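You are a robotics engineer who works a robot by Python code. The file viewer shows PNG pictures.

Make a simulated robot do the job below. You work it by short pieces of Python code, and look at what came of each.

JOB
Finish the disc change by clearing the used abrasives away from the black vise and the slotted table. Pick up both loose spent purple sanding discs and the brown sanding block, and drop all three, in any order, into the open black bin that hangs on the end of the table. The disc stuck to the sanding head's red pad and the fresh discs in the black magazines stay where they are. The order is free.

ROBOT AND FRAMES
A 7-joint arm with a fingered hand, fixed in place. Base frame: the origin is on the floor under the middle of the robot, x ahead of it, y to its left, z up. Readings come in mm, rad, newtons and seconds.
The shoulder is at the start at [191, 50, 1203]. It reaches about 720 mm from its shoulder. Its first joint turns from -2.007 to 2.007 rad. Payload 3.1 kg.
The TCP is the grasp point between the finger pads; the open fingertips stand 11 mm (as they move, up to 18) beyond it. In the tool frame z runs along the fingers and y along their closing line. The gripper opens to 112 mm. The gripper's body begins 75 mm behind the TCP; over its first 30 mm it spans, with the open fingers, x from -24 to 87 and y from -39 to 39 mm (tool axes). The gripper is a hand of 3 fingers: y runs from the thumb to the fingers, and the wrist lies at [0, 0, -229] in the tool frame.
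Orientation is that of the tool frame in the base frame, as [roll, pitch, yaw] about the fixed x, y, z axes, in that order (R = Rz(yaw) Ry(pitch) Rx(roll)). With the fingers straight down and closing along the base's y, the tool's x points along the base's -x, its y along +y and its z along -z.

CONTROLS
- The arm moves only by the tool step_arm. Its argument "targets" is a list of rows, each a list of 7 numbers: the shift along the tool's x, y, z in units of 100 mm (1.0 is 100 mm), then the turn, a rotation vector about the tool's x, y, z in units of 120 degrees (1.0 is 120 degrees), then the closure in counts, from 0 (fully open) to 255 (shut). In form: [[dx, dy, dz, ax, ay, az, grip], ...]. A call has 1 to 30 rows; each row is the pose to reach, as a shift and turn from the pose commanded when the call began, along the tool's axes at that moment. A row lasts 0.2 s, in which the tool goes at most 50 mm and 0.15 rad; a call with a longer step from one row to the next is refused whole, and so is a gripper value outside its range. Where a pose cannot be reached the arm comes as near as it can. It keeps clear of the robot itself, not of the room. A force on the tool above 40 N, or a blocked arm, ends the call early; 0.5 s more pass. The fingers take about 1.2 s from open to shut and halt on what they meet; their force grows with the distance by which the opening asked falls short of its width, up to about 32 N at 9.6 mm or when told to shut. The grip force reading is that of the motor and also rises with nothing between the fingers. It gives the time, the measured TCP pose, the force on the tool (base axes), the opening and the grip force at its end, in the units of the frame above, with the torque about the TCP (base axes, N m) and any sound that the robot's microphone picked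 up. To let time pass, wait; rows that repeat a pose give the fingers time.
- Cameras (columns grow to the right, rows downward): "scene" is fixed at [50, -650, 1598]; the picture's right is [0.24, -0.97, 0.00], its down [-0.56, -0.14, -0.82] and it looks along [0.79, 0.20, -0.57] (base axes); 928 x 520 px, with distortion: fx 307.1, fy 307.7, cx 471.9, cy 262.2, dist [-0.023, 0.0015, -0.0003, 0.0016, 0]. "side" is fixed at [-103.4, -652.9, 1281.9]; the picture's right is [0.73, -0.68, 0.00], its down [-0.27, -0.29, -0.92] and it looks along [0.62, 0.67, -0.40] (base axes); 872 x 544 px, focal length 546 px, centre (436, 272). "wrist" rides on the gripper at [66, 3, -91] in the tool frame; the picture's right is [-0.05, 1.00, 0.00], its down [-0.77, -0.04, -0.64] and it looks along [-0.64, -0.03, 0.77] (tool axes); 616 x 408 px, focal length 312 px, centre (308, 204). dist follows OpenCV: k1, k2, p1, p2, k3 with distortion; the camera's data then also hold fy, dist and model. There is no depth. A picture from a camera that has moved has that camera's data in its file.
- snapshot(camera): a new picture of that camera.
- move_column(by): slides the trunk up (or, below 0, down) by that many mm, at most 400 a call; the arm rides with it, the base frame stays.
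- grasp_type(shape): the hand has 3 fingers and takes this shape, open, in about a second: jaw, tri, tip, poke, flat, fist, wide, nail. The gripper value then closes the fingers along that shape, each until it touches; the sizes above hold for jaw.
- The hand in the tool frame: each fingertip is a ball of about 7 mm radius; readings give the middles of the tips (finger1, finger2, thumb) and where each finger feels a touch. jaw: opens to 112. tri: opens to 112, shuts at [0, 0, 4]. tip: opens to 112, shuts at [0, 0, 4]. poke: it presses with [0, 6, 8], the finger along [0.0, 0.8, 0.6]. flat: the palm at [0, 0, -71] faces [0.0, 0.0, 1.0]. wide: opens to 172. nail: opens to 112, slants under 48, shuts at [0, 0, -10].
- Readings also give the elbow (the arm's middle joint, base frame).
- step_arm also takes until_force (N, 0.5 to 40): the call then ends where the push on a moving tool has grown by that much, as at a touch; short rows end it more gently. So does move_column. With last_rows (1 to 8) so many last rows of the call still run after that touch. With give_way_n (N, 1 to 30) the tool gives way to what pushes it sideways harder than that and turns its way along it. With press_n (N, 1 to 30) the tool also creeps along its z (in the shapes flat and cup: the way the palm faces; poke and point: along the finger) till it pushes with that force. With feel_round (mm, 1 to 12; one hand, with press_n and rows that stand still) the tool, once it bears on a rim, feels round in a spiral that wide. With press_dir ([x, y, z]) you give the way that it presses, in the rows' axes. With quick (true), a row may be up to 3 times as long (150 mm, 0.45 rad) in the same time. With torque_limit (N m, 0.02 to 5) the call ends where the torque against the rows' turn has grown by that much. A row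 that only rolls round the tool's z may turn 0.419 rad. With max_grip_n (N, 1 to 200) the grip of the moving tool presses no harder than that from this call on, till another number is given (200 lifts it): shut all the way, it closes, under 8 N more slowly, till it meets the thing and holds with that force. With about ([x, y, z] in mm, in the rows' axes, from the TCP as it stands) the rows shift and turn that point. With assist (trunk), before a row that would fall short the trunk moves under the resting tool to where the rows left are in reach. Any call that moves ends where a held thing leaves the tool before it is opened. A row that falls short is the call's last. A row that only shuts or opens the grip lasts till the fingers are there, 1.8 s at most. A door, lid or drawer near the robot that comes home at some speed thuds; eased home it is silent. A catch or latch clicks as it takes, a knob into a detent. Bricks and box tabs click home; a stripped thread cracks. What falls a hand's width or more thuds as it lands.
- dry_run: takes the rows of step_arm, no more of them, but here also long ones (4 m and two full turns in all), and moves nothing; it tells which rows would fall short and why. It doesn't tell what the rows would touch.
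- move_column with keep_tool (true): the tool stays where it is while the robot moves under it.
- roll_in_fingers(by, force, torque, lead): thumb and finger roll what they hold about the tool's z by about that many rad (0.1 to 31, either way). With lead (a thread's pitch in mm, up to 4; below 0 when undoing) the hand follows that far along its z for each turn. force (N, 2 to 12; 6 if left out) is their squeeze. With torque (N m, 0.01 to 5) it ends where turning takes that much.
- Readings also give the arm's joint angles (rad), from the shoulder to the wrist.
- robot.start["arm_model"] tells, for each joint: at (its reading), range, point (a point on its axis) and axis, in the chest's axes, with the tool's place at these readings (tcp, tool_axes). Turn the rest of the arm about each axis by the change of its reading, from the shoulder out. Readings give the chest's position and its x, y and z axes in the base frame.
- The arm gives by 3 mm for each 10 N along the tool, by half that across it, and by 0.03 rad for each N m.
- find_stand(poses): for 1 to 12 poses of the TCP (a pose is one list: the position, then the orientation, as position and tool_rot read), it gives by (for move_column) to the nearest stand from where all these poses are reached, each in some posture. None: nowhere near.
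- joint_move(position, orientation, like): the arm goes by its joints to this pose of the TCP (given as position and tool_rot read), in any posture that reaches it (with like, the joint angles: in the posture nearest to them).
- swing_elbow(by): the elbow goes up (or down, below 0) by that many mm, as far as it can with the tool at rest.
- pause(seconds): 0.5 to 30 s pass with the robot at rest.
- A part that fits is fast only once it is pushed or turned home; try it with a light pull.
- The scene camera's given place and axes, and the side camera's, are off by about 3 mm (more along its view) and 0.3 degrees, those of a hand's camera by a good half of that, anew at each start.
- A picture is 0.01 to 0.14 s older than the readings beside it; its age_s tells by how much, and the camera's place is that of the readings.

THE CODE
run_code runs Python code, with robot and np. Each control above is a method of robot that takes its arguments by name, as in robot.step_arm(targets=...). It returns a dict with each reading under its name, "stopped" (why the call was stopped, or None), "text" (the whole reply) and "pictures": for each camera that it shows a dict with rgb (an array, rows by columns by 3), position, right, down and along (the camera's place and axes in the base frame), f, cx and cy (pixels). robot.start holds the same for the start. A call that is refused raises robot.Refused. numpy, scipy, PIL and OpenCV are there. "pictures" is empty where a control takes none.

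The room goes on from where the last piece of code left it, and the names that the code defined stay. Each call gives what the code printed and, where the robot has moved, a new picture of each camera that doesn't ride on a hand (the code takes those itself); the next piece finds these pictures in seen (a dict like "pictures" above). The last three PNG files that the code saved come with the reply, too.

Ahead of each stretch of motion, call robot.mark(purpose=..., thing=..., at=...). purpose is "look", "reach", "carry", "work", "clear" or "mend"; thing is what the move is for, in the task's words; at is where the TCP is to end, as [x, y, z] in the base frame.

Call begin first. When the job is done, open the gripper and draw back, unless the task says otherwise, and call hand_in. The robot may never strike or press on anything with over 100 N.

Request:
begin()

```text
The code runs in /workdir/runs/start0.
clock: 0.0
position: [391.2, 322.1, 1187.4]
tool_rot: [-3.14, -0.002, -3.142]
contact_force: [0.0, 0.7, 0.2]
ft_torque: [0.02, 0.03, 0.01]
finger_gap: 112.0
gripper_force: 0.1
shape: jaw
fingertips: [[9.5, 62.2, 5.3], [-9.6, 62.1, 5.0], [-0.4, -62.6, 3.7]]
joint angles: [-0.361, -0.572, 0.319, 1.477, 0.0, 1.344, -0.637]
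elbow: [256.0, 136.3, 1437.3]
trunk travel left (down, up): [-800.0, 190.0]
chest position: [0.8, 3.1, 1223.2]
chest axes: [[1.0, 0.0, -0.0012], [0.0, 1.0, -0.0025], [0.0012, 0.0025, 1.0]]
at 0 s; pictures: scene, side
```

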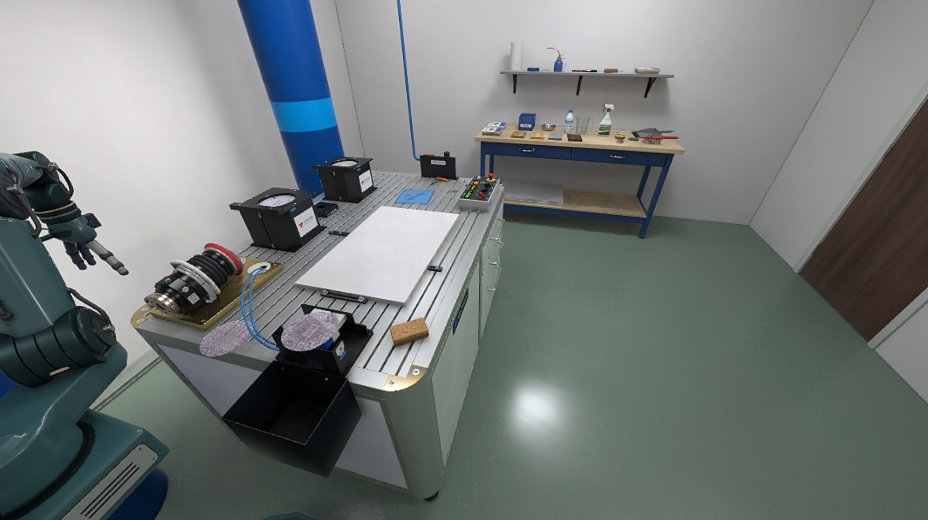

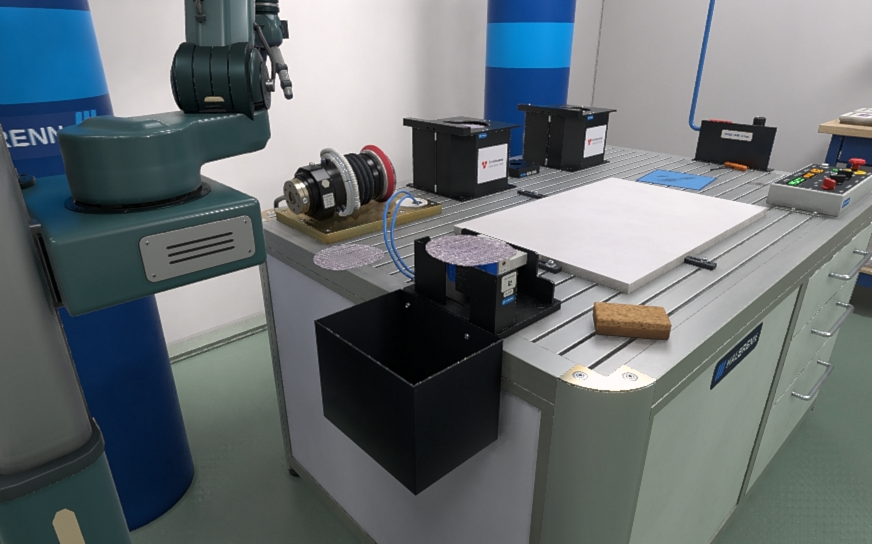

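```python
from PIL import Image
import cv2, json
print(robot.start.keys())
print({k:v for k,v in robot.start.items() if k not in ('pictures',)})
P = robot.start['pictures']
for k,v in P.items():
    print(k, {a:b for a,b in v.items() if a!='rgb'})
def crop(pic, box, s, name):
    im = Image.fromarray(pic['rgb']).crop(box)
    im = im.resize((im.width*s, im.height*s), Image.BICUBIC)
    im.save(name)
crop(P['scene'], (170,230,470,490), 4, 'a.png')
crop(P['side'], (280,180,700,510), 3, 'b.png')
w = robot.snapshot(camera='wrist')
print({a:b for a,b in w['pictures']['wrist'].items() if a!='rgb'})
Image.fromarray(w['pictures']['wrist']['rgb']).save('c.png')
```

```text
dict_keys(['stopped', 'text', 'clock', 'position', 'tool_rot', 'contact_force', 'ft_torque', 'finger_gap', 'gripper_force', 'shape', 'fingertips', 'joint angles', 'elbow', 'trunk travel left (down, up)', 'chest position', 'chest axes', 'pictures', 'arm_model'])
{'stopped': None, 'text': 'clock: 0.0\nposition: [391.2, 322.1, 1187.4]\ntool_rot: [-3.14, -0.002, -3.142]\ncontact_force: [0.0, 0.7, 0.2]\nft_torque: [0.02, 0.03, 0.01]\nfinger_gap: 112.0\ngripper_force: 0.1\nshape: jaw\nfingertips: [[9.5, 62.2, 5.3], [-9.6, 62.1, 5.0], [-0.4, -62.6, 3.7]]\njoint angles: [-0.361, -0.572, 0.319, 1.477, 0.0, 1.344, -0.637]\nelbow: [256.0, 136.3, 1437.3]\ntrunk travel left (down, up): [-800.0, 190.0]\nchest position: [0.8, 3.1, 1223.2]\nchest axes: [[1.0, 0.0, -0.0012], [0.0, 1.0, -0.0025], [0.0012, 0.0025, 1.0]]', 'clock': 0.0, 'position': [391.2, 322.1, 1187.4], 'tool_rot': [-3.14, -0.002, -3.142], 'contact_force': [0.0, 0.7, 0.2], 'ft_torque': [0.02, 0.03, 0.01], 'finger_gap': 112.0, 'gripper_force': 0.1, 'shape': 'jaw', 'fingertips': [[9.5, 62.2, 5.3], [-9.6, 62.1, 5.0], [-0.4, -62.6, 3.7]], 'joint angles': [-0.361, -0.572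, 0.319, 1.477, 0.0, 1.344, -0.637], 'elbow': [256.0, 136.3, 1437.3], 'trunk travel left (down, up)': [-800.0, 190.0], 'chest position': [0.8, 3.1, 1223.2], 'chest axes': [[1.0, 0.0, -0.0012], [0.0, 1.0, -0.0025], [0.0012, 0.0025, 1.0]], 'arm_model': {'at': [-0.36181, -0.57212, 0.32027, 1.47568, 0.0007, 1.34425, -0.63705], 'range': [[-1.95477, 1.95477], [-2.35619, 2.35619], [-0.31416, 2.70526], [0.03491, 2.56563], [-2.86234, 2.86234], [-2.00713, 2.00713], [-3.00197, 3.00197]], 'point': [[58.7, -2.9, -99.8], [189.5, 46.5, -19.5], [189.5, 46.4, 0.5], [252.2, 131.0, 213.8], [298.7, 193.9, 230.3], [388.3, 315.1, 196.2], [388.4, 315.4, 126.2]], 'axis': [[0.0012, 0.0025, -1.0], [0.0012, 0.0025, -1.0], [-0.804, 0.5947, 0.0005], [-0.804, 0.5947, 0.0005], [0.5799, 0.7842, -0.2206], [-0.8039, 0.5948, 0.0012], [0.0015, 0.0041, -1.0]], 'slides': [False, False, False, False, False, False, False], 'tcp': [388.6, 316.0, -32.5], 'tool_axes': [[-1.0, 0.0, -0.0015], [-0.0001, 1.0, 0.0041], [0.0015, 0.0041, -1.0]]}}
scene {'position': array([  50., -650., 1598.]), 'right': array([ 0.24  , -0.9708,  0.    ]), 'down': array([-0.5572, -0.1378, -0.8189]), 'along': array([ 0.7949,  0.1966, -0.574 ]), 'f': 307.1, 'cx': 471.9, 'cy': 262.2, 'fy': 307.7, 'dist': array([-0.023 ,  0.0015, -0.0003,  0.0016,  0.    ]), 'model': 'radial', 'age_s': 0.031}
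wrist {'position': array([ 326.5,  324.7, 1278.4]), 'right': array([ 4.590e-02,  9.989e-01, -1.000e-04]), 'down': array([ 0.7721, -0.0354,  0.6345]), 'along': array([ 0.6338, -0.0292, -0.773 ]), 'f': 311.9, 'cx': 308.0, 'cy': 204.0, 'age_s': 0.044}
side {'position': array([-103.4, -652.9, 1281.9]), 'right': array([ 0.7322, -0.681 ,  0.    ]), 'down': array([-0.2711, -0.2915, -0.9174]), 'along': array([ 0.6248,  0.6717, -0.3981]), 'f': 545.5, 'cx': 436.0, 'cy': 272.0, 'age_s': 0.046}
{'position': array([ 326.5,  324.7, 1278.4]), 'right': array([ 4.590e-02,  9.989e-01, -1.000e-04]), 'down': array([ 0.7721, -0.0354,  0.6345]), 'along': array([ 0.6338, -0.0292, -0.773 ]), 'f': 311.9, 'cx': 308.0, 'cy': 204.0, 'age_s': 0.044}
at 0 s; pictures: a.png, b.png, c.png
```

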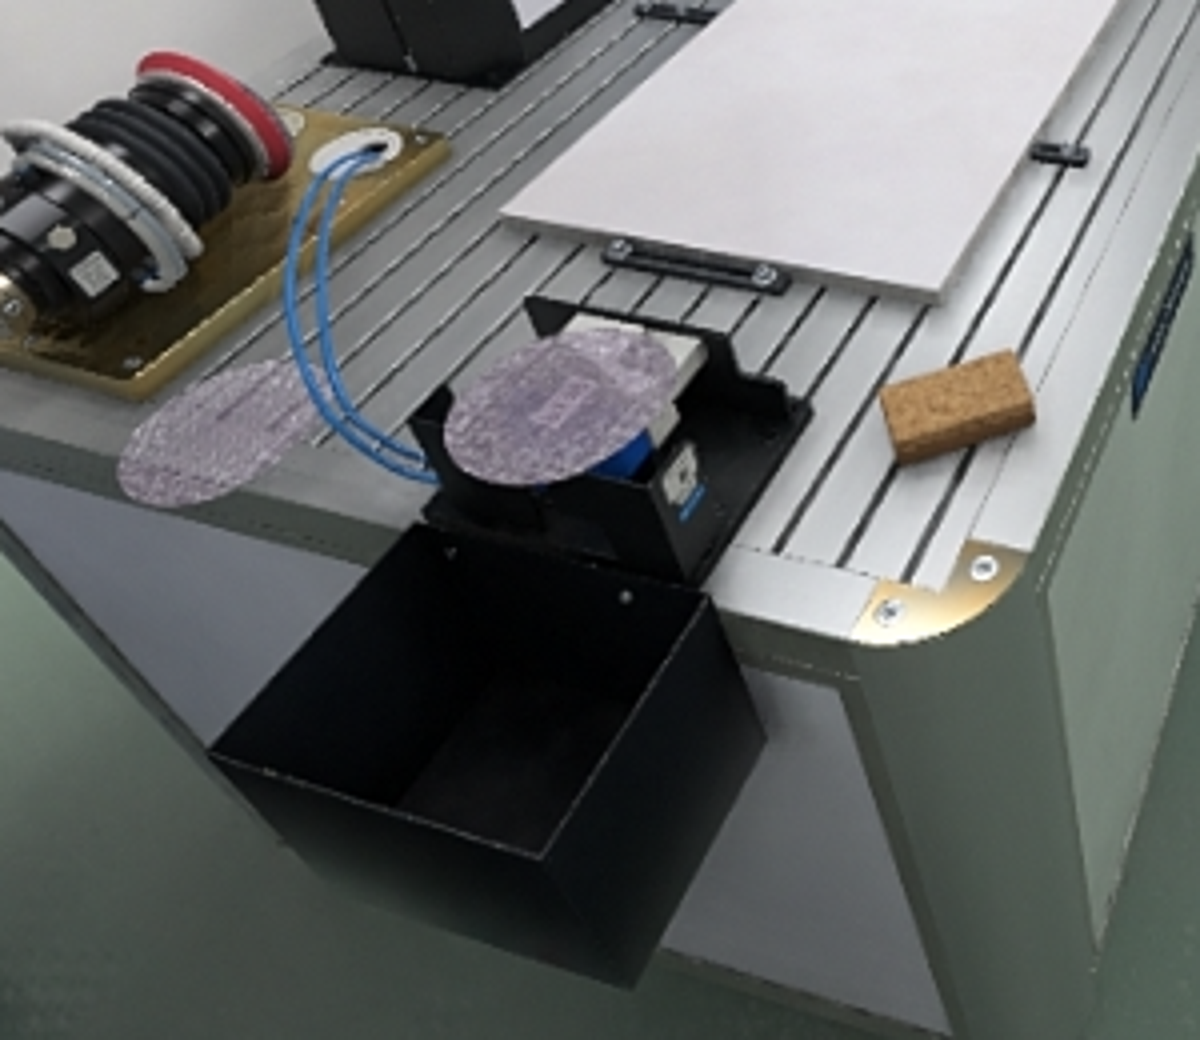

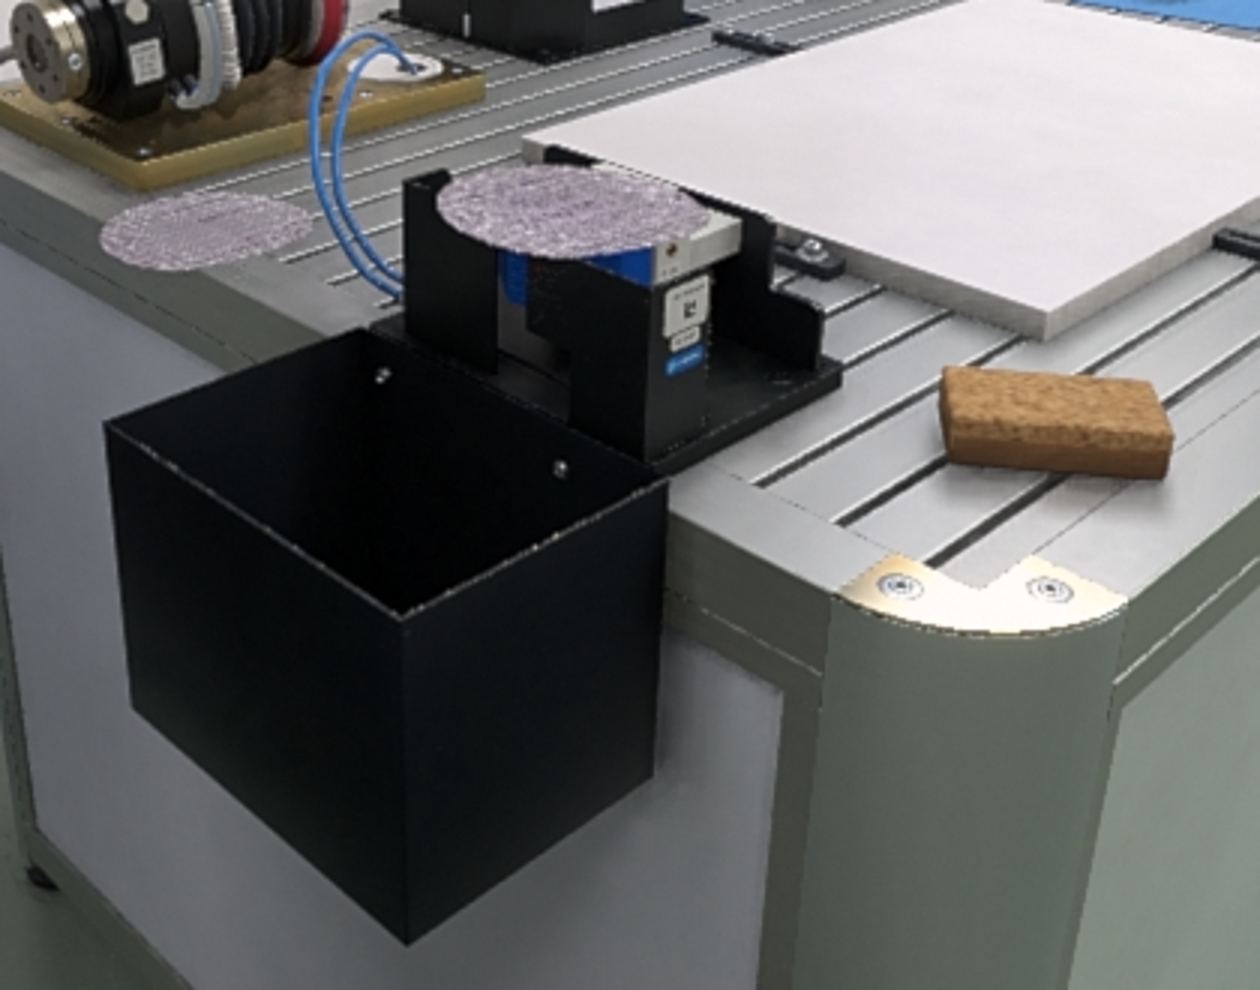

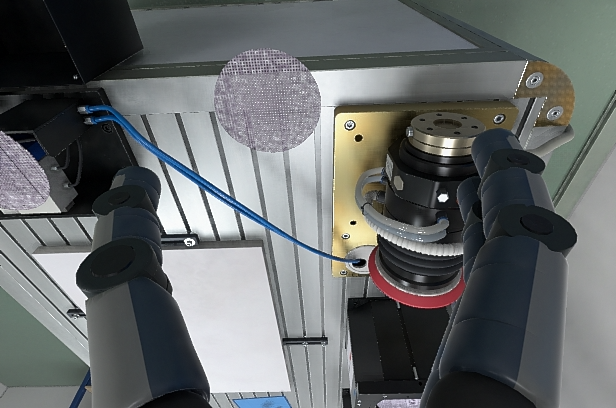

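```python
from scipy.spatial.transform import Rotation as Rot
from scipy.optimize import least_squares
S0 = dict(P); S0['wrist'] = w['pictures']['wrist']
def ray(pic, uv):
    u,v = uv
    if 'dist' in pic:
        K = np.array([[pic['f'],0,pic['cx']],[0,pic.get('fy',pic['f']),pic['cy']],[0,0,1]])
        x,y = cv2.undistortPoints(np.array([[[u,v]]],float),K,np.array(pic['dist'],float))[0,0]
    else:
        x,y = (u-pic['cx'])/pic['f'], (v-pic['cy'])/pic['f']
    d = x*np.array(pic['right'])+y*np.array(pic['down'])+np.array(pic['along'])
    return np.array(pic['position'],float), d/np.linalg.norm(d)
def proj(pic, X):
    X = np.atleast_2d(np.array(X,float))-np.array(pic['position'])
    c = np.stack([X@pic['right'],X@pic['down'],X@pic['along']],1)
    x,y = c[:,0]/c[:,2], c[:,1]/c[:,2]
    if 'dist' in pic:
        k1,k2,p1,p2,k3 = pic['dist']; r2=x*x+y*y
        f=1+k1*r2+k2*r2**2+k3*r2**3
        x,y = x*f+2*p1*x*y+p2*(r2+2*x*x), y*f+p1*(r2+2*y*y)+2*p2*x*y
    return np.stack([pic['cx']+pic['f']*x, pic['cy']+pic.get('fy',pic['f'])*y],1)
def tri(obs):
    A=np.zeros((3,3));b=np.zeros(3)
    for pic,uv in obs:
        o,d=ray(pic,uv); M=np.eye(3)-np.outer(d,d); A+=M; b+=M@o
    X=np.linalg.solve(A,b)
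    return X.round(1), [ (proj(pic,X)[0]-uv).round(1) for pic,uv in obs]
def onz(pic,uv,z):
    o,d=ray(pic,uv); return (o+d*(z-o[2])/d[2]).round(1)
sc=lambda x,y:(S0['scene'],(170+x/4-0.5,230+y/4-0.5))
sd=lambda x,y:(S0['side'],(280+x/3-0.5,180+y/3-0.5))
wr=lambda x,y:(S0['wrist'],(x,y))
F={'bin near-left':[sc(211,752),sd(106,424)],
'bin near-right':[sc(541,857),sd(403,617)],
'bin far-right':[sc(706,594),sd(667,481)],
'bin far-left':[sc(418,523),sd(364,329)],
'bin bottom NR':[sc(634,989),sd(408,945)],
'bin bottom FR':[sc(767,738),sd(653,776)],
'screw1':[sc(889,612),sd(899,586)],
'screw2':[sc(984,567),sd(1049,589)],
'board corner':[sc(940,292),sd(1047,314)],
'board corner L':[sc(500,212),sd(524,138),wr(262,240)],
'block top FL':[sc(880,385),sd(944,366)],
'block top NL':[sc(895,442),sd(948,422)],
'block top NR':[sc(1034,400),sd(1172,432)],
'block top FR':[sc(1012,348),sd(1152,380)],
'block bot NL':[sc(899,466),sd(948,462)],
'block bot NR':[sc(1034,422),sd(1167,478)],
'brass corner':[sc(135,382),sd(139,165),wr(337,106)],
'disc1':[sc(225,431),sd(206,231),wr(268,101)],
'disc2':[sc(562,406),sd(574,210)],
}
for k,v in F.items(): print(k, *tri(v))
crop(S0['wrist'], (0,0,400,280), 3, 'c.png')
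crop(S0['side'], (400,210,580,350), 7, 'b.png')
crop(S0['scene'], (260,290,390,390), 9, 'a.png')
```

```text
bin near-left [274.4  34.7 867.5] [array([ 0., -0.]), array([0., 0.])]
bin near-right [ 274.  -204.6  869.5] [array([ 0.3, -0.1]), array([-0.4, -0.1])]
bin far-right [ 453.  -197.6  862.3] [array([ 0.7, -0.1]), array([-1.1, -0.4])]
bin far-left [449.4  35.1 866.9] [array([ 0.5, -0.1]), array([-0.6, -0.2])]
bin bottom NR [ 275.6 -202.8  680.7] [array([-0.1,  0. ]), array([0.2, 0.1])]
bin bottom FR [ 453.1 -199.7  677.5] [array([ 0.4, -0. ]), array([-0.7, -0.3])]
screw1 [ 480.  -317.9  846.8] [array([0.4, 0. ]), array([-0.8, -0.3])]
screw2 [ 529.7 -366.9  846.3] [array([0.2, 0. ]), array([-0.5, -0.2])]
board corner [ 769.1 -229.4  865.6] [array([0.2, 0. ]), array([-0.5, -0.1])]
board corner L [758.3 216.6 869. ] [array([0.3, 1.6]), array([-1.7,  0.6]), array([-0.3,  4.7])]
block top FL [ 650.9 -231.3  871.3] [array([0.3, 0. ]), array([-0.6, -0.2])]
block top NL [ 603.9 -265.   866.1] [array([0., 0.]), array([-0.1, -0. ])]
block top NR [ 661.9 -357.6  875.8] [array([0.1, 0. ]), array([-0.3, -0.1])]
block top FR [ 711.4 -321.3  875.4] [array([0.5, 0. ]), array([-1.2, -0.4])]
block bot NL [ 597.8 -269.7  846.7] [array([0.5, 0. ]), array([-1. , -0.3])]
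block bot NR [ 663.2 -356.9  848.8] [array([0.8, 0.1]), array([-1.7, -0.6])]
brass corner [496.2 354.7 874.9] [array([-0.7,  1. ]), array([-0.9,  0.3]), array([-0.9,  4.1])]
disc1 [489.5 261.6 853.4] [array([0.8, 0.5]), array([-1.2, -0.6]), array([0.1, 1.2])]
disc2 [505.4 -79.  960.6] [array([ 0.9, -0.1]), array([-1.3, -0.4])]
at 0 s; pictures: c.png, b.png, a.png
```

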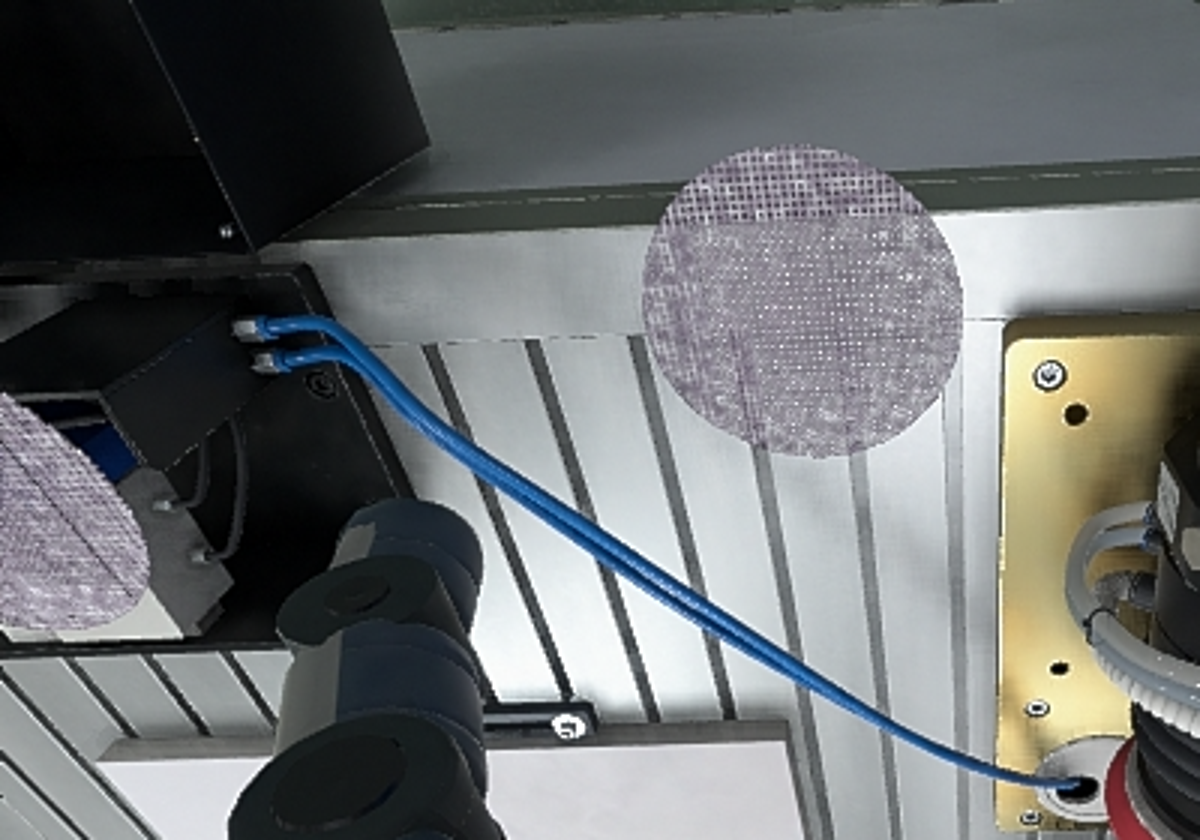

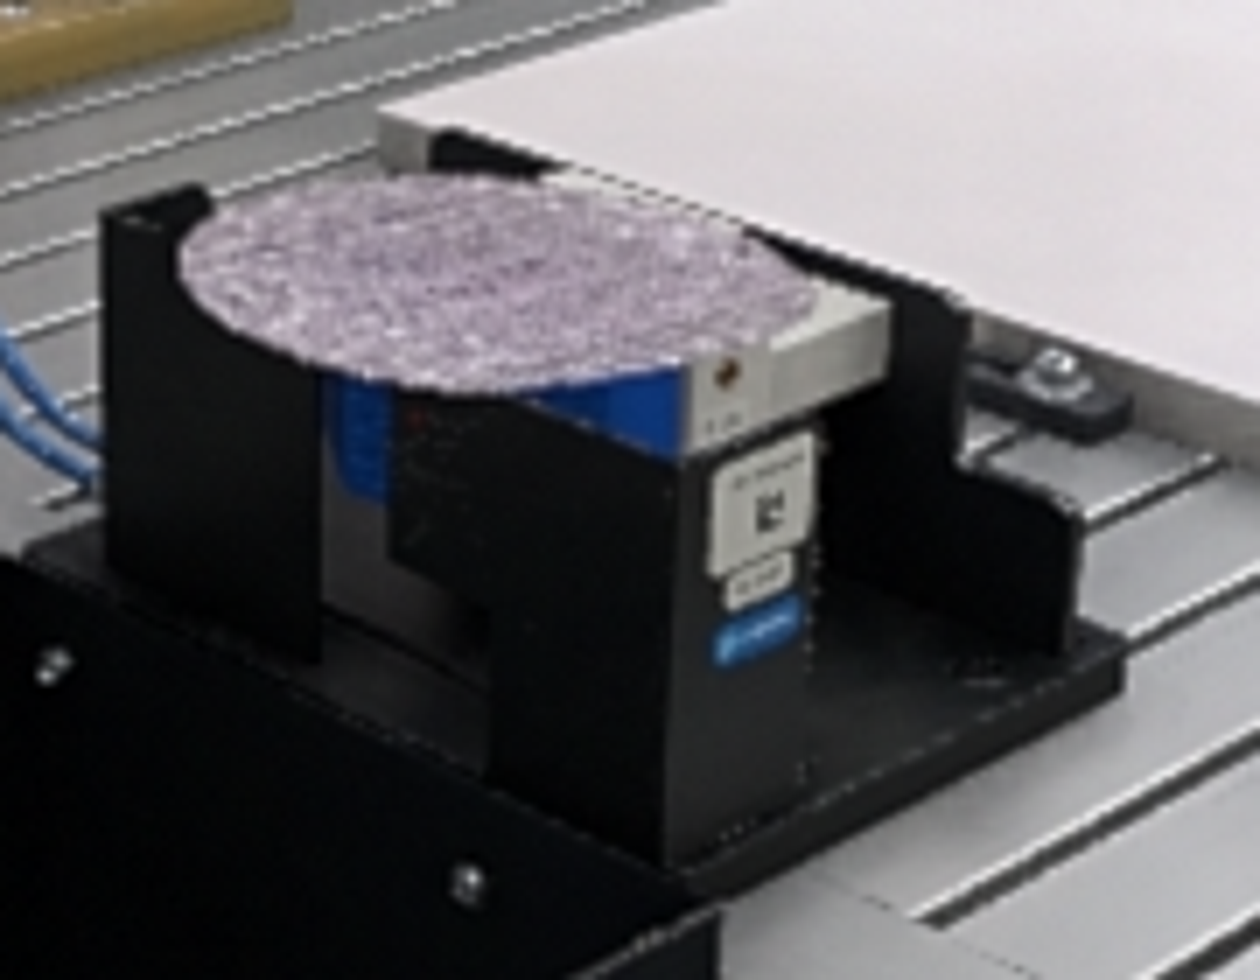

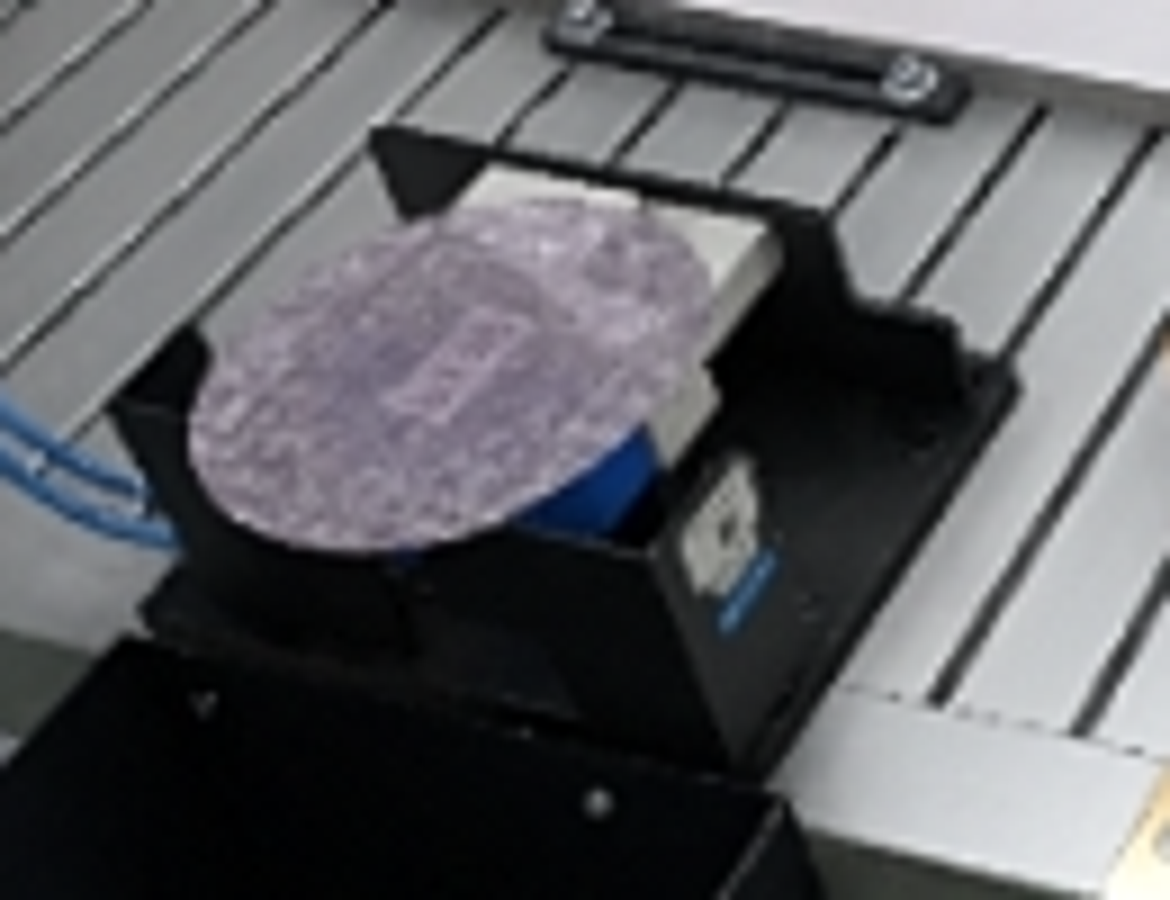

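```python
def edgepts(pic, c, r, thr=None, n=72):
    img = pic['rgb'].astype(float)
    # purpleness
    pur = (img[...,0]+img[...,2])/2-img[...,1]
    return pur
import matplotlib
matplotlib.use('Agg')
```

```text
Traceback (most recent call last):
  File "code3", line 7, in <module>
    import matplotlib
ModuleNotFoundError: No module named 'matplotlib'
at 0 s; pictures: none, as the robot has not moved
```

```python
sc2=lambda x,y:(S0['scene'],(260+x/9-0.5,290+y/9-0.5))
sd2=lambda x,y:(S0['side'],(400+x/7-0.5,210+y/7-0.5))
wr2=lambda x,y:(S0['wrist'],(x/3-0.5,y/3-0.5))
d1=[wr2(642,300),wr2(963,305),wr2(795,143),wr2(822,458),wr2(690,182),wr2(910,188),wr2(927,410),wr2(690,410),
    sd(99,238),sd(313,223),sd(215,191),sd(185,271),sd(130,205),sd(280,252),
    sc(118,470),sc(165,507),sc(270,359),sc(170,400),sc(250,478)]
d2=[sc2(188,435),sc2(350,553),sc2(713,290),sc2(560,199),sc2(300,283),sc2(600,462),sc2(225,510),sc2(680,228),
    sd2(179,260),sd2(450,173),sd2(480,392),sd2(818,295),sd2(270,350),sd2(700,362),sd2(270,197),sd2(700,218),
    wr2(150,565),wr2(60,628),wr2(70,435),wr2(120,492),wr2(125,612),wr2(5,392)]
def fitdisc(obs,x0,R=None,tilt=False):
    def res(p):
        r=[]
        n=np.array([p[4],p[5],1.]) if tilt else np.array([0,0,1.]); n/=np.linalg.norm(n)
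        e1=np.cross([0,1,0],n);e1/=np.linalg.norm(e1);e2=np.cross(n,e1)
        t=np.linspace(0,2*np.pi,1500)
        C=p[:3]+(R or p[3])*(np.outer(np.cos(t),e1)+np.outer(np.sin(t),e2))
        cache={}
        for pic,uv in obs:
            if id(pic) not in cache: cache[id(pic)]=proj(pic,C)
            q=cache[id(pic)]; dd=np.linalg.norm(q-uv,axis=1); i=dd.argmin(); i=min(i,len(t)-2)
            tg=q[i+1]-q[i]; tg/=np.linalg.norm(tg); e=uv-q[i]
            r.append(tg[0]*e[1]-tg[1]*e[0])
        return np.array(r)
    s=least_squares(res,np.array(list(x0)+[75,0,0.]),diff_step=1e-4,x_scale=[1,1,1,1,.01,.01])
    return s.x.round(3), s.fun.round(1)
print(fitdisc(d1,[488,262,852])); print(fitdisc(d2,[505,-79,960]))
print(fitdisc(d1,[488,262,852],R=75)); print(fitdisc(d2,[505,-79,960],R=75))
print(fitdisc(d2,[505,-79,960],tilt=True))
F={'vise FL top':[sc2(108,403),sd2(103,213),wr2(103,393)],
'vise FL top back':[sc2(195,325),sd2(200,182),wr2(165,470)],
'vise FR top':[sc2(645,553),sd2(672,465)],
'vise FR bot':[sc2(738,765),sd2(665,865)],
'jaw R back':[sc2(770,225),sd2(888,303)],
'backwall R':[sc2(825,212),sd2(965,300)],
'bin FL':[sc(418,523),sd(364,329),wr2(255,250)],
'bin screw':[sc(450,552),sd(383,375),wr2(226,232)],
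'brass screw':[sc(133,363),sd(144,152),wr2(1049,375)],
}
for k,v in F.items(): print(k, *tri(v))
for z in (848,850,852):
    print(z,[onz(*wr2(*p),z) for p in [(330,239),(620,226),(980,208),(1190,199)]], onz(*sd(835,594),z), onz(*sd(670,513),z), onz(*sd(20,183),z))
```

```text
(array([493.449, 260.689, 855.026,  74.62 ,   0.   ,   0.   ]), array([-0.1, -0.6, -0.2, -0.2, -0.8,  0.7, -0.5,  1.3,  0.4, -0.2, -0.6,
        1.3,  0.1, -0.1,  0.6,  0.6,  0.5,  0.4, -1.5]))
(array([508.43 , -76.765, 960.494,  72.83 ,   0.   ,   0.   ]), array([ 1.7, -0.3,  0.4, -0.1,  0.6, -1.1,  0.2,  0.8,  0.8, -0.6,  0.1,
        2. , -0.4, -0.8,  0.1, -2.3,  1.1, -2. , -0.1, -0.1, -0.1, -1.8]))
(array([493.705, 260.702, 854.795,  75.   ,   0.   ,   0.   ]), array([-0.3, -0.9, -0.3, -0.5, -1. ,  0.5, -0.8,  1.1,  0.3, -0.4, -0.6,
        1.1,  0.1, -0.3,  0.5,  0.5,  0.5,  0.4, -1.6]))
(array([507.184, -78.2  , 961.364,  75.   ,   0.   ,   0.   ]), array([ 0.9, -1.3, -0.5, -0.5,  0.2, -1.9, -0.9,  0.1, -0.5, -1.1, -0.4,
        0.4, -1. , -1.5, -0.5, -3. ,  1.3, -2.9, -0.3,  0. , -0.4, -2.3]))
(array([ 5.07786e+02, -7.75870e+01,  9.60726e+02,  7.41290e+01,
        4.50000e-02, -1.00000e-03]), array([ 0.9, -0.1, -0.2,  0.5,  0.6, -1.4, -0.2,  0.9, -0.2,  0.3,  1.2,
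        1. ,  1. , -1.1, -0.2, -0.8,  0.2, -0.9,  0.4, -0.3, -0.1, -0.9]))
vise FL top [467.4  16.5 961.5] [array([0.5, 0. ]), array([-0.4, -0.6]), array([ 0.3, -0.5])]
vise FL top back [502.1  18.1 959.3] [array([-0.2,  0. ]), array([0.2, 0.2]), array([0. , 0.2])]
vise FR top [ 462.9 -172.   955.7] [array([ 0.4, -0. ]), array([-0.6, -0.2])]
vise FR bot [ 458.6 -179.2  863.6] [array([ 0.3, -0. ]), array([-0.5, -0.2])]
jaw R back [ 603.  -119.5  939.9] [array([ 0.3, -0. ]), array([-0.6, -0.2])]
backwall R [ 609.4 -137.6  944.2] [array([0.4, 0. ]), array([-0.6, -0.2])]
bin FL [447.2  31.8 869.6] [array([0.5, 0.2]), array([-0.4, -0.6]), array([ 0.3, -0. ])]
bin screw [443.4   9.4 849.5] [array([0.6, 0.1]), array([ 0., -1.]), array([ 0.4, -1.2])]
brass screw [515.2 373.  877.5] [array([ 0.4, -0. ]), array([ 0.1, -0.4]), array([ 0.4, -0.9])]
848 [array([450.4,  51.9, 848. ]), array([450.8, 183.1, 848. ]), array([450.5, 342.9, 848. ]), array([450.9, 434.5, 848. ])] [ 451.4 -303.7  848. ] [ 449.5 -205.7  848. ] [449.  447.9 848. ]
850 [array([449.8,  53.2, 850. ]), array([450.2, 183.8, 850. ]), array([449.9, 342.8, 850. ]), array([450.4, 434. , 850. ])] [ 448.9 -305.3  850. ] [ 446.9 -207.8  850. ] [446.4 442.8 850. ]
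852 [array([449.2,  54.5, 852. ]), array([449.6, 184.4, 852. ]), array([449.3, 342.7, 852. ]), array([449.8, 433.5, 852. ])] [ 446.3 -306.9  852. ] [ 444.4 -209.9  852. ] [443.9 437.8 852. ]
at 0 s; pictures: none, as the robot has not moved
```

```python
from scipy.spatial.transform import Slerp
from scipy.interpolate import CubicSpline, PchipInterpolator
state = dict(robot.start)
def cur():
    return np.array(state['position'],float), Rot.from_euler('xyz',state['tool_rot'])
def ori(head, pitch, roll=0):
    # head: heading deg of tool z; pitch: deg below level; fingers on top (tool y up) at pitch 0
    h,p=np.radians([head,pitch])
    z=np.array([np.cos(h)*np.cos(p),np.sin(h)*np.cos(p),-np.sin(p)])
    y=np.array([np.cos(h)*np.sin(p),np.sin(h)*np.sin(p),np.cos(p)])
    return Rot.from_matrix(np.stack([np.cross(y,z),y,z],1))*Rot.from_rotvec([0,0,np.radians(roll)])
def torows(poses, base=None):
    p0,R0 = base or cur()
    return [list(R0.inv().apply(np.array(p,float)-p0)/100)+list((R0.inv()*R).as_rotvec()/np.radians(120))+[float(g)] for p,R,g in poses]
def dry(poses, base=None):
    r=robot.dry_run(targets=torows(poses,base)); return r
for head in (-20,0,20,40):
    R=ori(head,0); z=R.apply([0,0,1]); G=np.array([429,261,854.])
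    r=dry([(G-70*z+[0,0,10],R,150),(G,R,150),(G-30*z+[0,0,60],R,255)])
    print(head, r['text'])
print(r.keys())
for head in (-30,-15,0,15):
    R=ori(head,0); z=R.apply([0,0,1]); G=np.array([442,-78,962.])
    print(head, robot.find_stand(poses=[list(G-50*z)+list(R.as_euler('xyz')),list(G)+list(R.as_euler('xyz'))])['text'])
```

```text
-20 every row is in reach
fingertips at the last pose, as now bent (base frame): [[408.0, 278.0, 977.0], [402.0, 259.0, 977.0], [404.0, 269.0, 852.0]]
0 would fall short: row 1, 2, 3 (row 1: the arm would meet the robot's body; short by 116.0 mm and 0.733 rad; another posture of the arm reaches the last pose; with assist the robot looks for a place from which the rows are in reach)
fingertips at the last pose, as now bent (base frame): [[404.0, 270.0, 977.0], [404.0, 250.0, 977.0], [403.0, 260.0, 852.0]]
20 would fall short: row 1, 2, 3 (row 1: the arm would meet the robot's body; short by 92.0 mm and 0.524 rad; another posture of the arm reaches the last pose; with assist the robot looks for a place from which the rows are in reach)
fingertips at the last pose, as now bent (base frame): [[402.0, 261.0, 977.0], [408.0, 242.0, 977.0], [404.0, 251.0, 852.0]]
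40 every row is in reach
fingertips at the last pose, as now bent (base frame): [[403.0, 252.0, 977.0], [416.0, 236.0, 977.0], [409.0, 244.0, 852.0]]
dict_keys(['stopped', 'text', 'every row is in reach', 'fingertips at the last pose, as now bent (base frame)', 'pictures'])
-30 by: 0.0
-15 by: 0.0
0 by: 0.0
15 by: 0.0
at 0 s; pictures: scene, side
```

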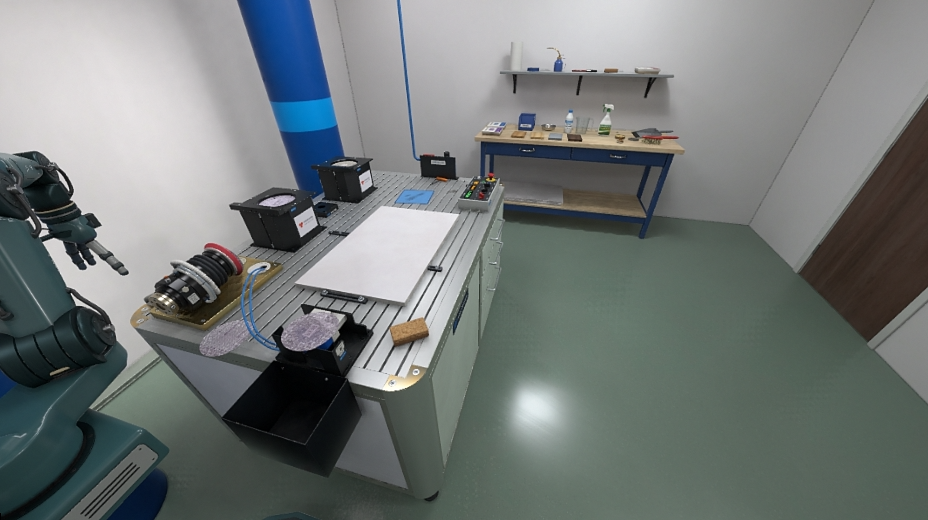

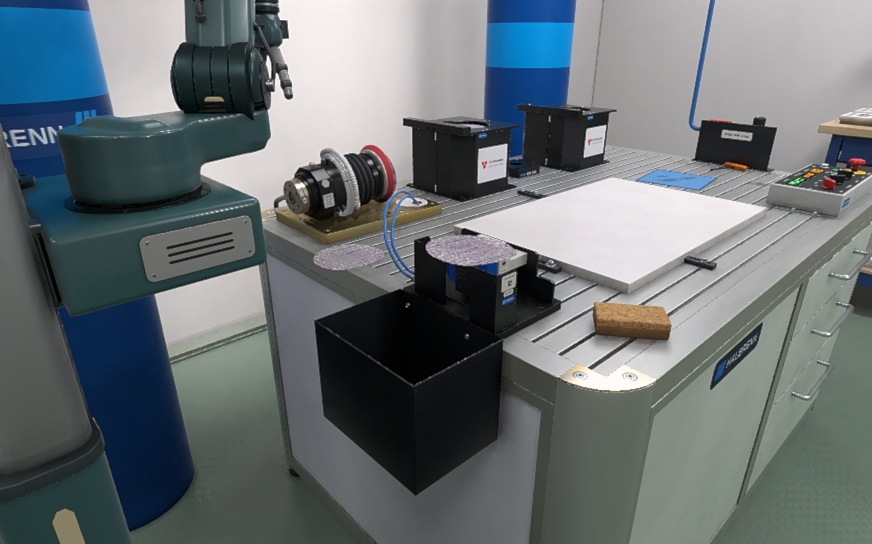

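```python
AM=robot.start['arm_model']
def fk(q, chest=np.array([0.8,3.1,1223.2])):
    T=np.eye(4); pts=[]
    for i in range(7):
        a=np.array(AM['axis'][i]);a=a/np.linalg.norm(a); p=np.array(AM['point'][i])
        pts.append(T[:3,:3]@p+T[:3,3])
        R=Rot.from_rotvec(a*(q[i]-AM['at'][i])).as_matrix(); M=np.eye(4);M[:3,:3]=R;M[:3,3]=p-R@p
        T=T@M
    C=np.array(robot.start['chest axes']).T
    return C@(T[:3,:3]@np.array(AM['tcp'])+T[:3,3])+chest, Rot.from_matrix(C@T[:3,:3]@np.array(AM['tool_axes']).T), np.array(pts)@C.T+chest
print(fk(AM['at'])[0])
s_=lambda x,y:(S0['scene'],(x,y)); d_=lambda x,y:(S0['side'],(x,y))
print('platform', tri([s_(169,449),d_(265,262)]), tri([s_(146,431),d_(259,200)]))
print('hose', tri([sc(290,290),sd(315,120)]))
for uv in [(400,405),(500,478),(600,548),(700,618),(800,680)]:
    o,d=ray(*wr2(*uv)); print(uv,[ (np.round(o+d*(z-o[2])/d[2]), ((proj(S0['side'],o+d*(z-o[2])/d[2])[0]+.5-[280,180])*3).round()) for z in (870,900,930,960)])
G1=np.array([429,261,854.])
def seqA(h1):
    R=ori(h1,0); z=R.apply([0,0,1])
    return [([372,322,1050],ori(h1+50,60),80),([362,300,920],ori(h1+15,22),150),(G1-50*z+[0,0,2],R,170),(G1,R,170)]
def seqB(h1,hd,pd):
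    R=ori(h1,0); z=R.apply([0,0,1])
    return [(G1-15*z+[0,0,40],R,255),([365,200,950],ori((h1+hd)/2,25),255),([340,80,1000],ori(hd,50),255),([335,-30,990],ori(hd,pd-5),255),([345,-65,890],ori(hd,pd),255)]
for h1 in (-30,-20,-10):
    print(h1, dry(seqA(h1))['text'].split('\n')[0])
    for hd,pd in ((-45,70),(-20,75),(0,75)):
        print('   ',hd,pd, dry(seqA(h1)+seqB(h1,hd,pd))['text'].split('\n')[0])
```

```text
[ 389.361    319.01875 1189.44368]
platform (array([ 152.6,  -82.8, 1038. ]), [array([ 0.2, -0.1]), array([-0.2, -0. ])]) (array([ 148.1, -100.2, 1117.3]), [array([-0.3,  0.1]), array([0.4, 0.1])])
hose (array([595.9, 272.1, 909.5]), [array([ 1.5, -0.1]), array([-1.8, -0.6])])
(400, 405) [(array([521.,  65., 870.]), array([420., 277.])), (array([507.,  84., 900.]), array([382., 230.])), (array([493., 103., 930.]), array([344., 183.])), (array([478., 122., 960.]), array([305., 135.]))]
(500, 478) [(array([563.,  99., 870.]), array([433., 244.])), (array([546., 115., 900.]), array([396., 202.])), (array([528., 132., 930.]), array([359., 158.])), (array([511., 149., 960.]), array([320., 114.]))]
(600, 548) [(array([608., 138., 870.]), array([445., 212.])), (array([587., 151., 900.]), array([409., 174.])), (array([567., 165., 930.]), array([371., 134.])), (array([546., 179., 960.]), array([333.,  93.]))]
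(700, 618) [(array([659., 181., 870.]), array([456., 179.])), (array([634., 192., 900.]), array([421., 145.])), (array([610., 202., 930.]), array([385., 108.])), (array([586., 213., 960.]), array([347.,  71.]))]
(800, 680) [(array([709., 232., 870.]), array([460., 148.])), (array([681., 239., 900.]), array([427., 116.])), (array([653., 245., 930.]), array([392.,  84.])), (array([625., 252., 960.]), array([355.,  49.]))]
-30 every row is in reach
    -45 70 every row is in reach
    -20 75 would fall short: row 7, 8, 9 (row 7: the arm would meet the robot's body; short by 69.0 mm and 0.244 rad; another posture of the arm reaches the last pose; with assist the robot looks for a place from which the rows are in reach)
    0 75 would fall short: row 7, 8, 9 (row 7: the arm would meet the robot's body; short by 114.0 mm and 0.454 rad; another posture of the arm reaches the last pose; with assist the robot looks for a place from which the rows are in reach)
-20 every row is in reach
    -45 70 every row is in reach
    -20 75 would fall short: row 7, 8, 9 (row 7: the arm would meet the robot's body; short by 85.0 mm and 0.332 rad; another posture of the arm reaches the last pose; with assist the robot looks for a place from which the rows are in reach)
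    0 75 would fall short: row 7, 8, 9 (row 7: the arm would meet the robot's body; short by 130.0 mm and 0.489 rad; another posture of the arm reaches the last pose; with assist the robot looks for a place from which the rows are in reach)
-10 would fall short: row 3, 4 (row 3: the arm would meet the robot's body; short by 34.0 mm and 0.227 rad; another posture of the arm reaches the last pose; with assist the robot looks for a place from which the rows are in reach)
    -45 70 would fall short: row 3, 4 (row 3: the arm would meet the robot's body; short by 34.0 mm and 0.227 rad; another posture of the arm reaches the last pose; with assist the robot looks for a place from which the rows are in reach)
    -20 75 would fall short: row 3, 4, 6, 7, 8, 9 (row 3: the arm would meet the robot's body; short by 34.0 mm and 0.227 rad; another posture of the arm reaches the last pose; with assist the robot looks for a place from which the rows are in reach)
    0 75 would fall short: row 3, 4, 6, 7, 8, 9 (row 3: the arm would meet the robot's body; short by 34.0 mm and 0.227 rad; another posture of the arm reaches the last pose; with assist the robot looks for a place from which the rows are in reach)
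at 0 s; pictures: scene, side
```

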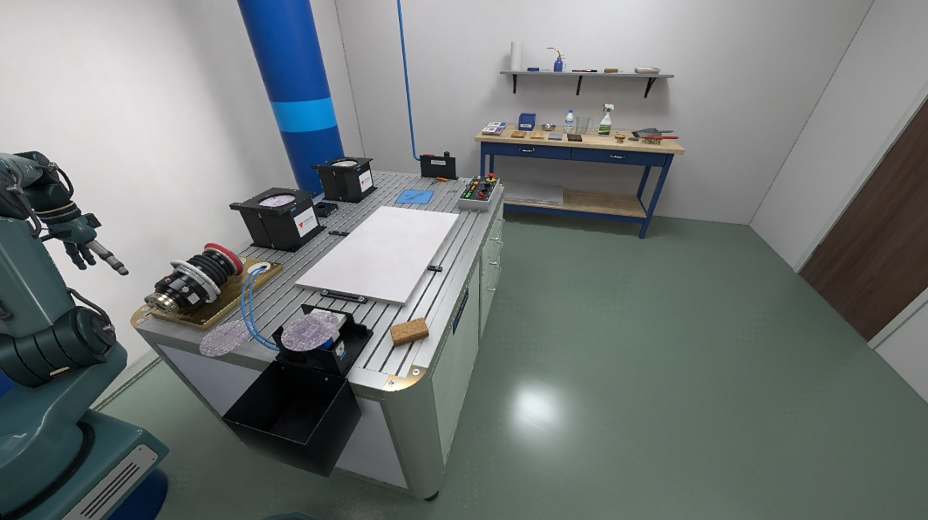

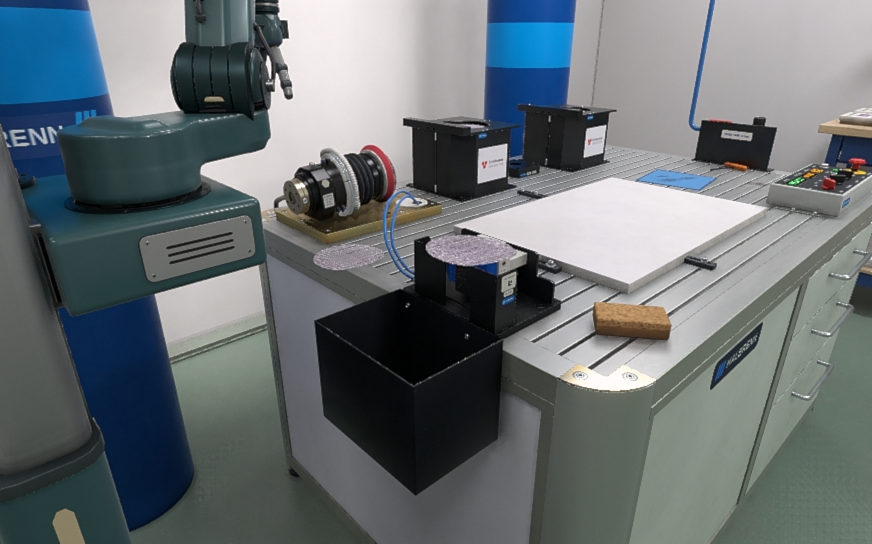

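```python
base1=seqA(-30)+seqB(-30,-45,70)
def first(r): return r['text'].split('\n')[0][:230]
G2=np.array([442,-78,962.])
for h2 in (-45,-35,-25,25,35,45,55):
    R=ori(h2,0); z=R.apply([0,0,1])
    if h2<0:
        s=[([360,-55,960],ori(-45,50),170),(G2-45*z,R,170),(G2,R,170)]
    else:
        s=[([360,-85,960],ori(0,75),170),([385,-115,965],ori(h2,45),170),(G2-45*z,R,170),(G2,R,170)]
    print(h2, first(dry(base1+s)))
```

```text
-45 would fall short: row 11 (row 11: joint 2, 7 at its end (1 is at the shoulder); short by 36.0 mm and 0.803 rad; another posture of the arm reaches the last pose; with assist the robot looks for a place from which the rows are in r
-35 would fall short: row 11, 12 (row 11: joint 2, 7 at its end (1 is at the shoulder); short by 34.0 mm and 0.908 rad; another posture of the arm reaches the last pose; with assist the robot looks for a place from which the rows are 
-25 would fall short: row 11, 12 (row 11: joint 2, 7 at its end (1 is at the shoulder); short by 34.0 mm and 1.012 rad; another posture of the arm reaches the last pose; with assist the robot looks for a place from which the rows are 
25 would fall short: row 11, 12, 13 (row 11: the arm can't take that pose from this posture; short by 34.0 mm and 0.646 rad; another posture of the arm reaches the last pose; with assist the robot looks for a place from which the row
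35 every row is in reach
45 every row is in reach
55 every row is in reach
at 0 s; pictures: scene, side
```

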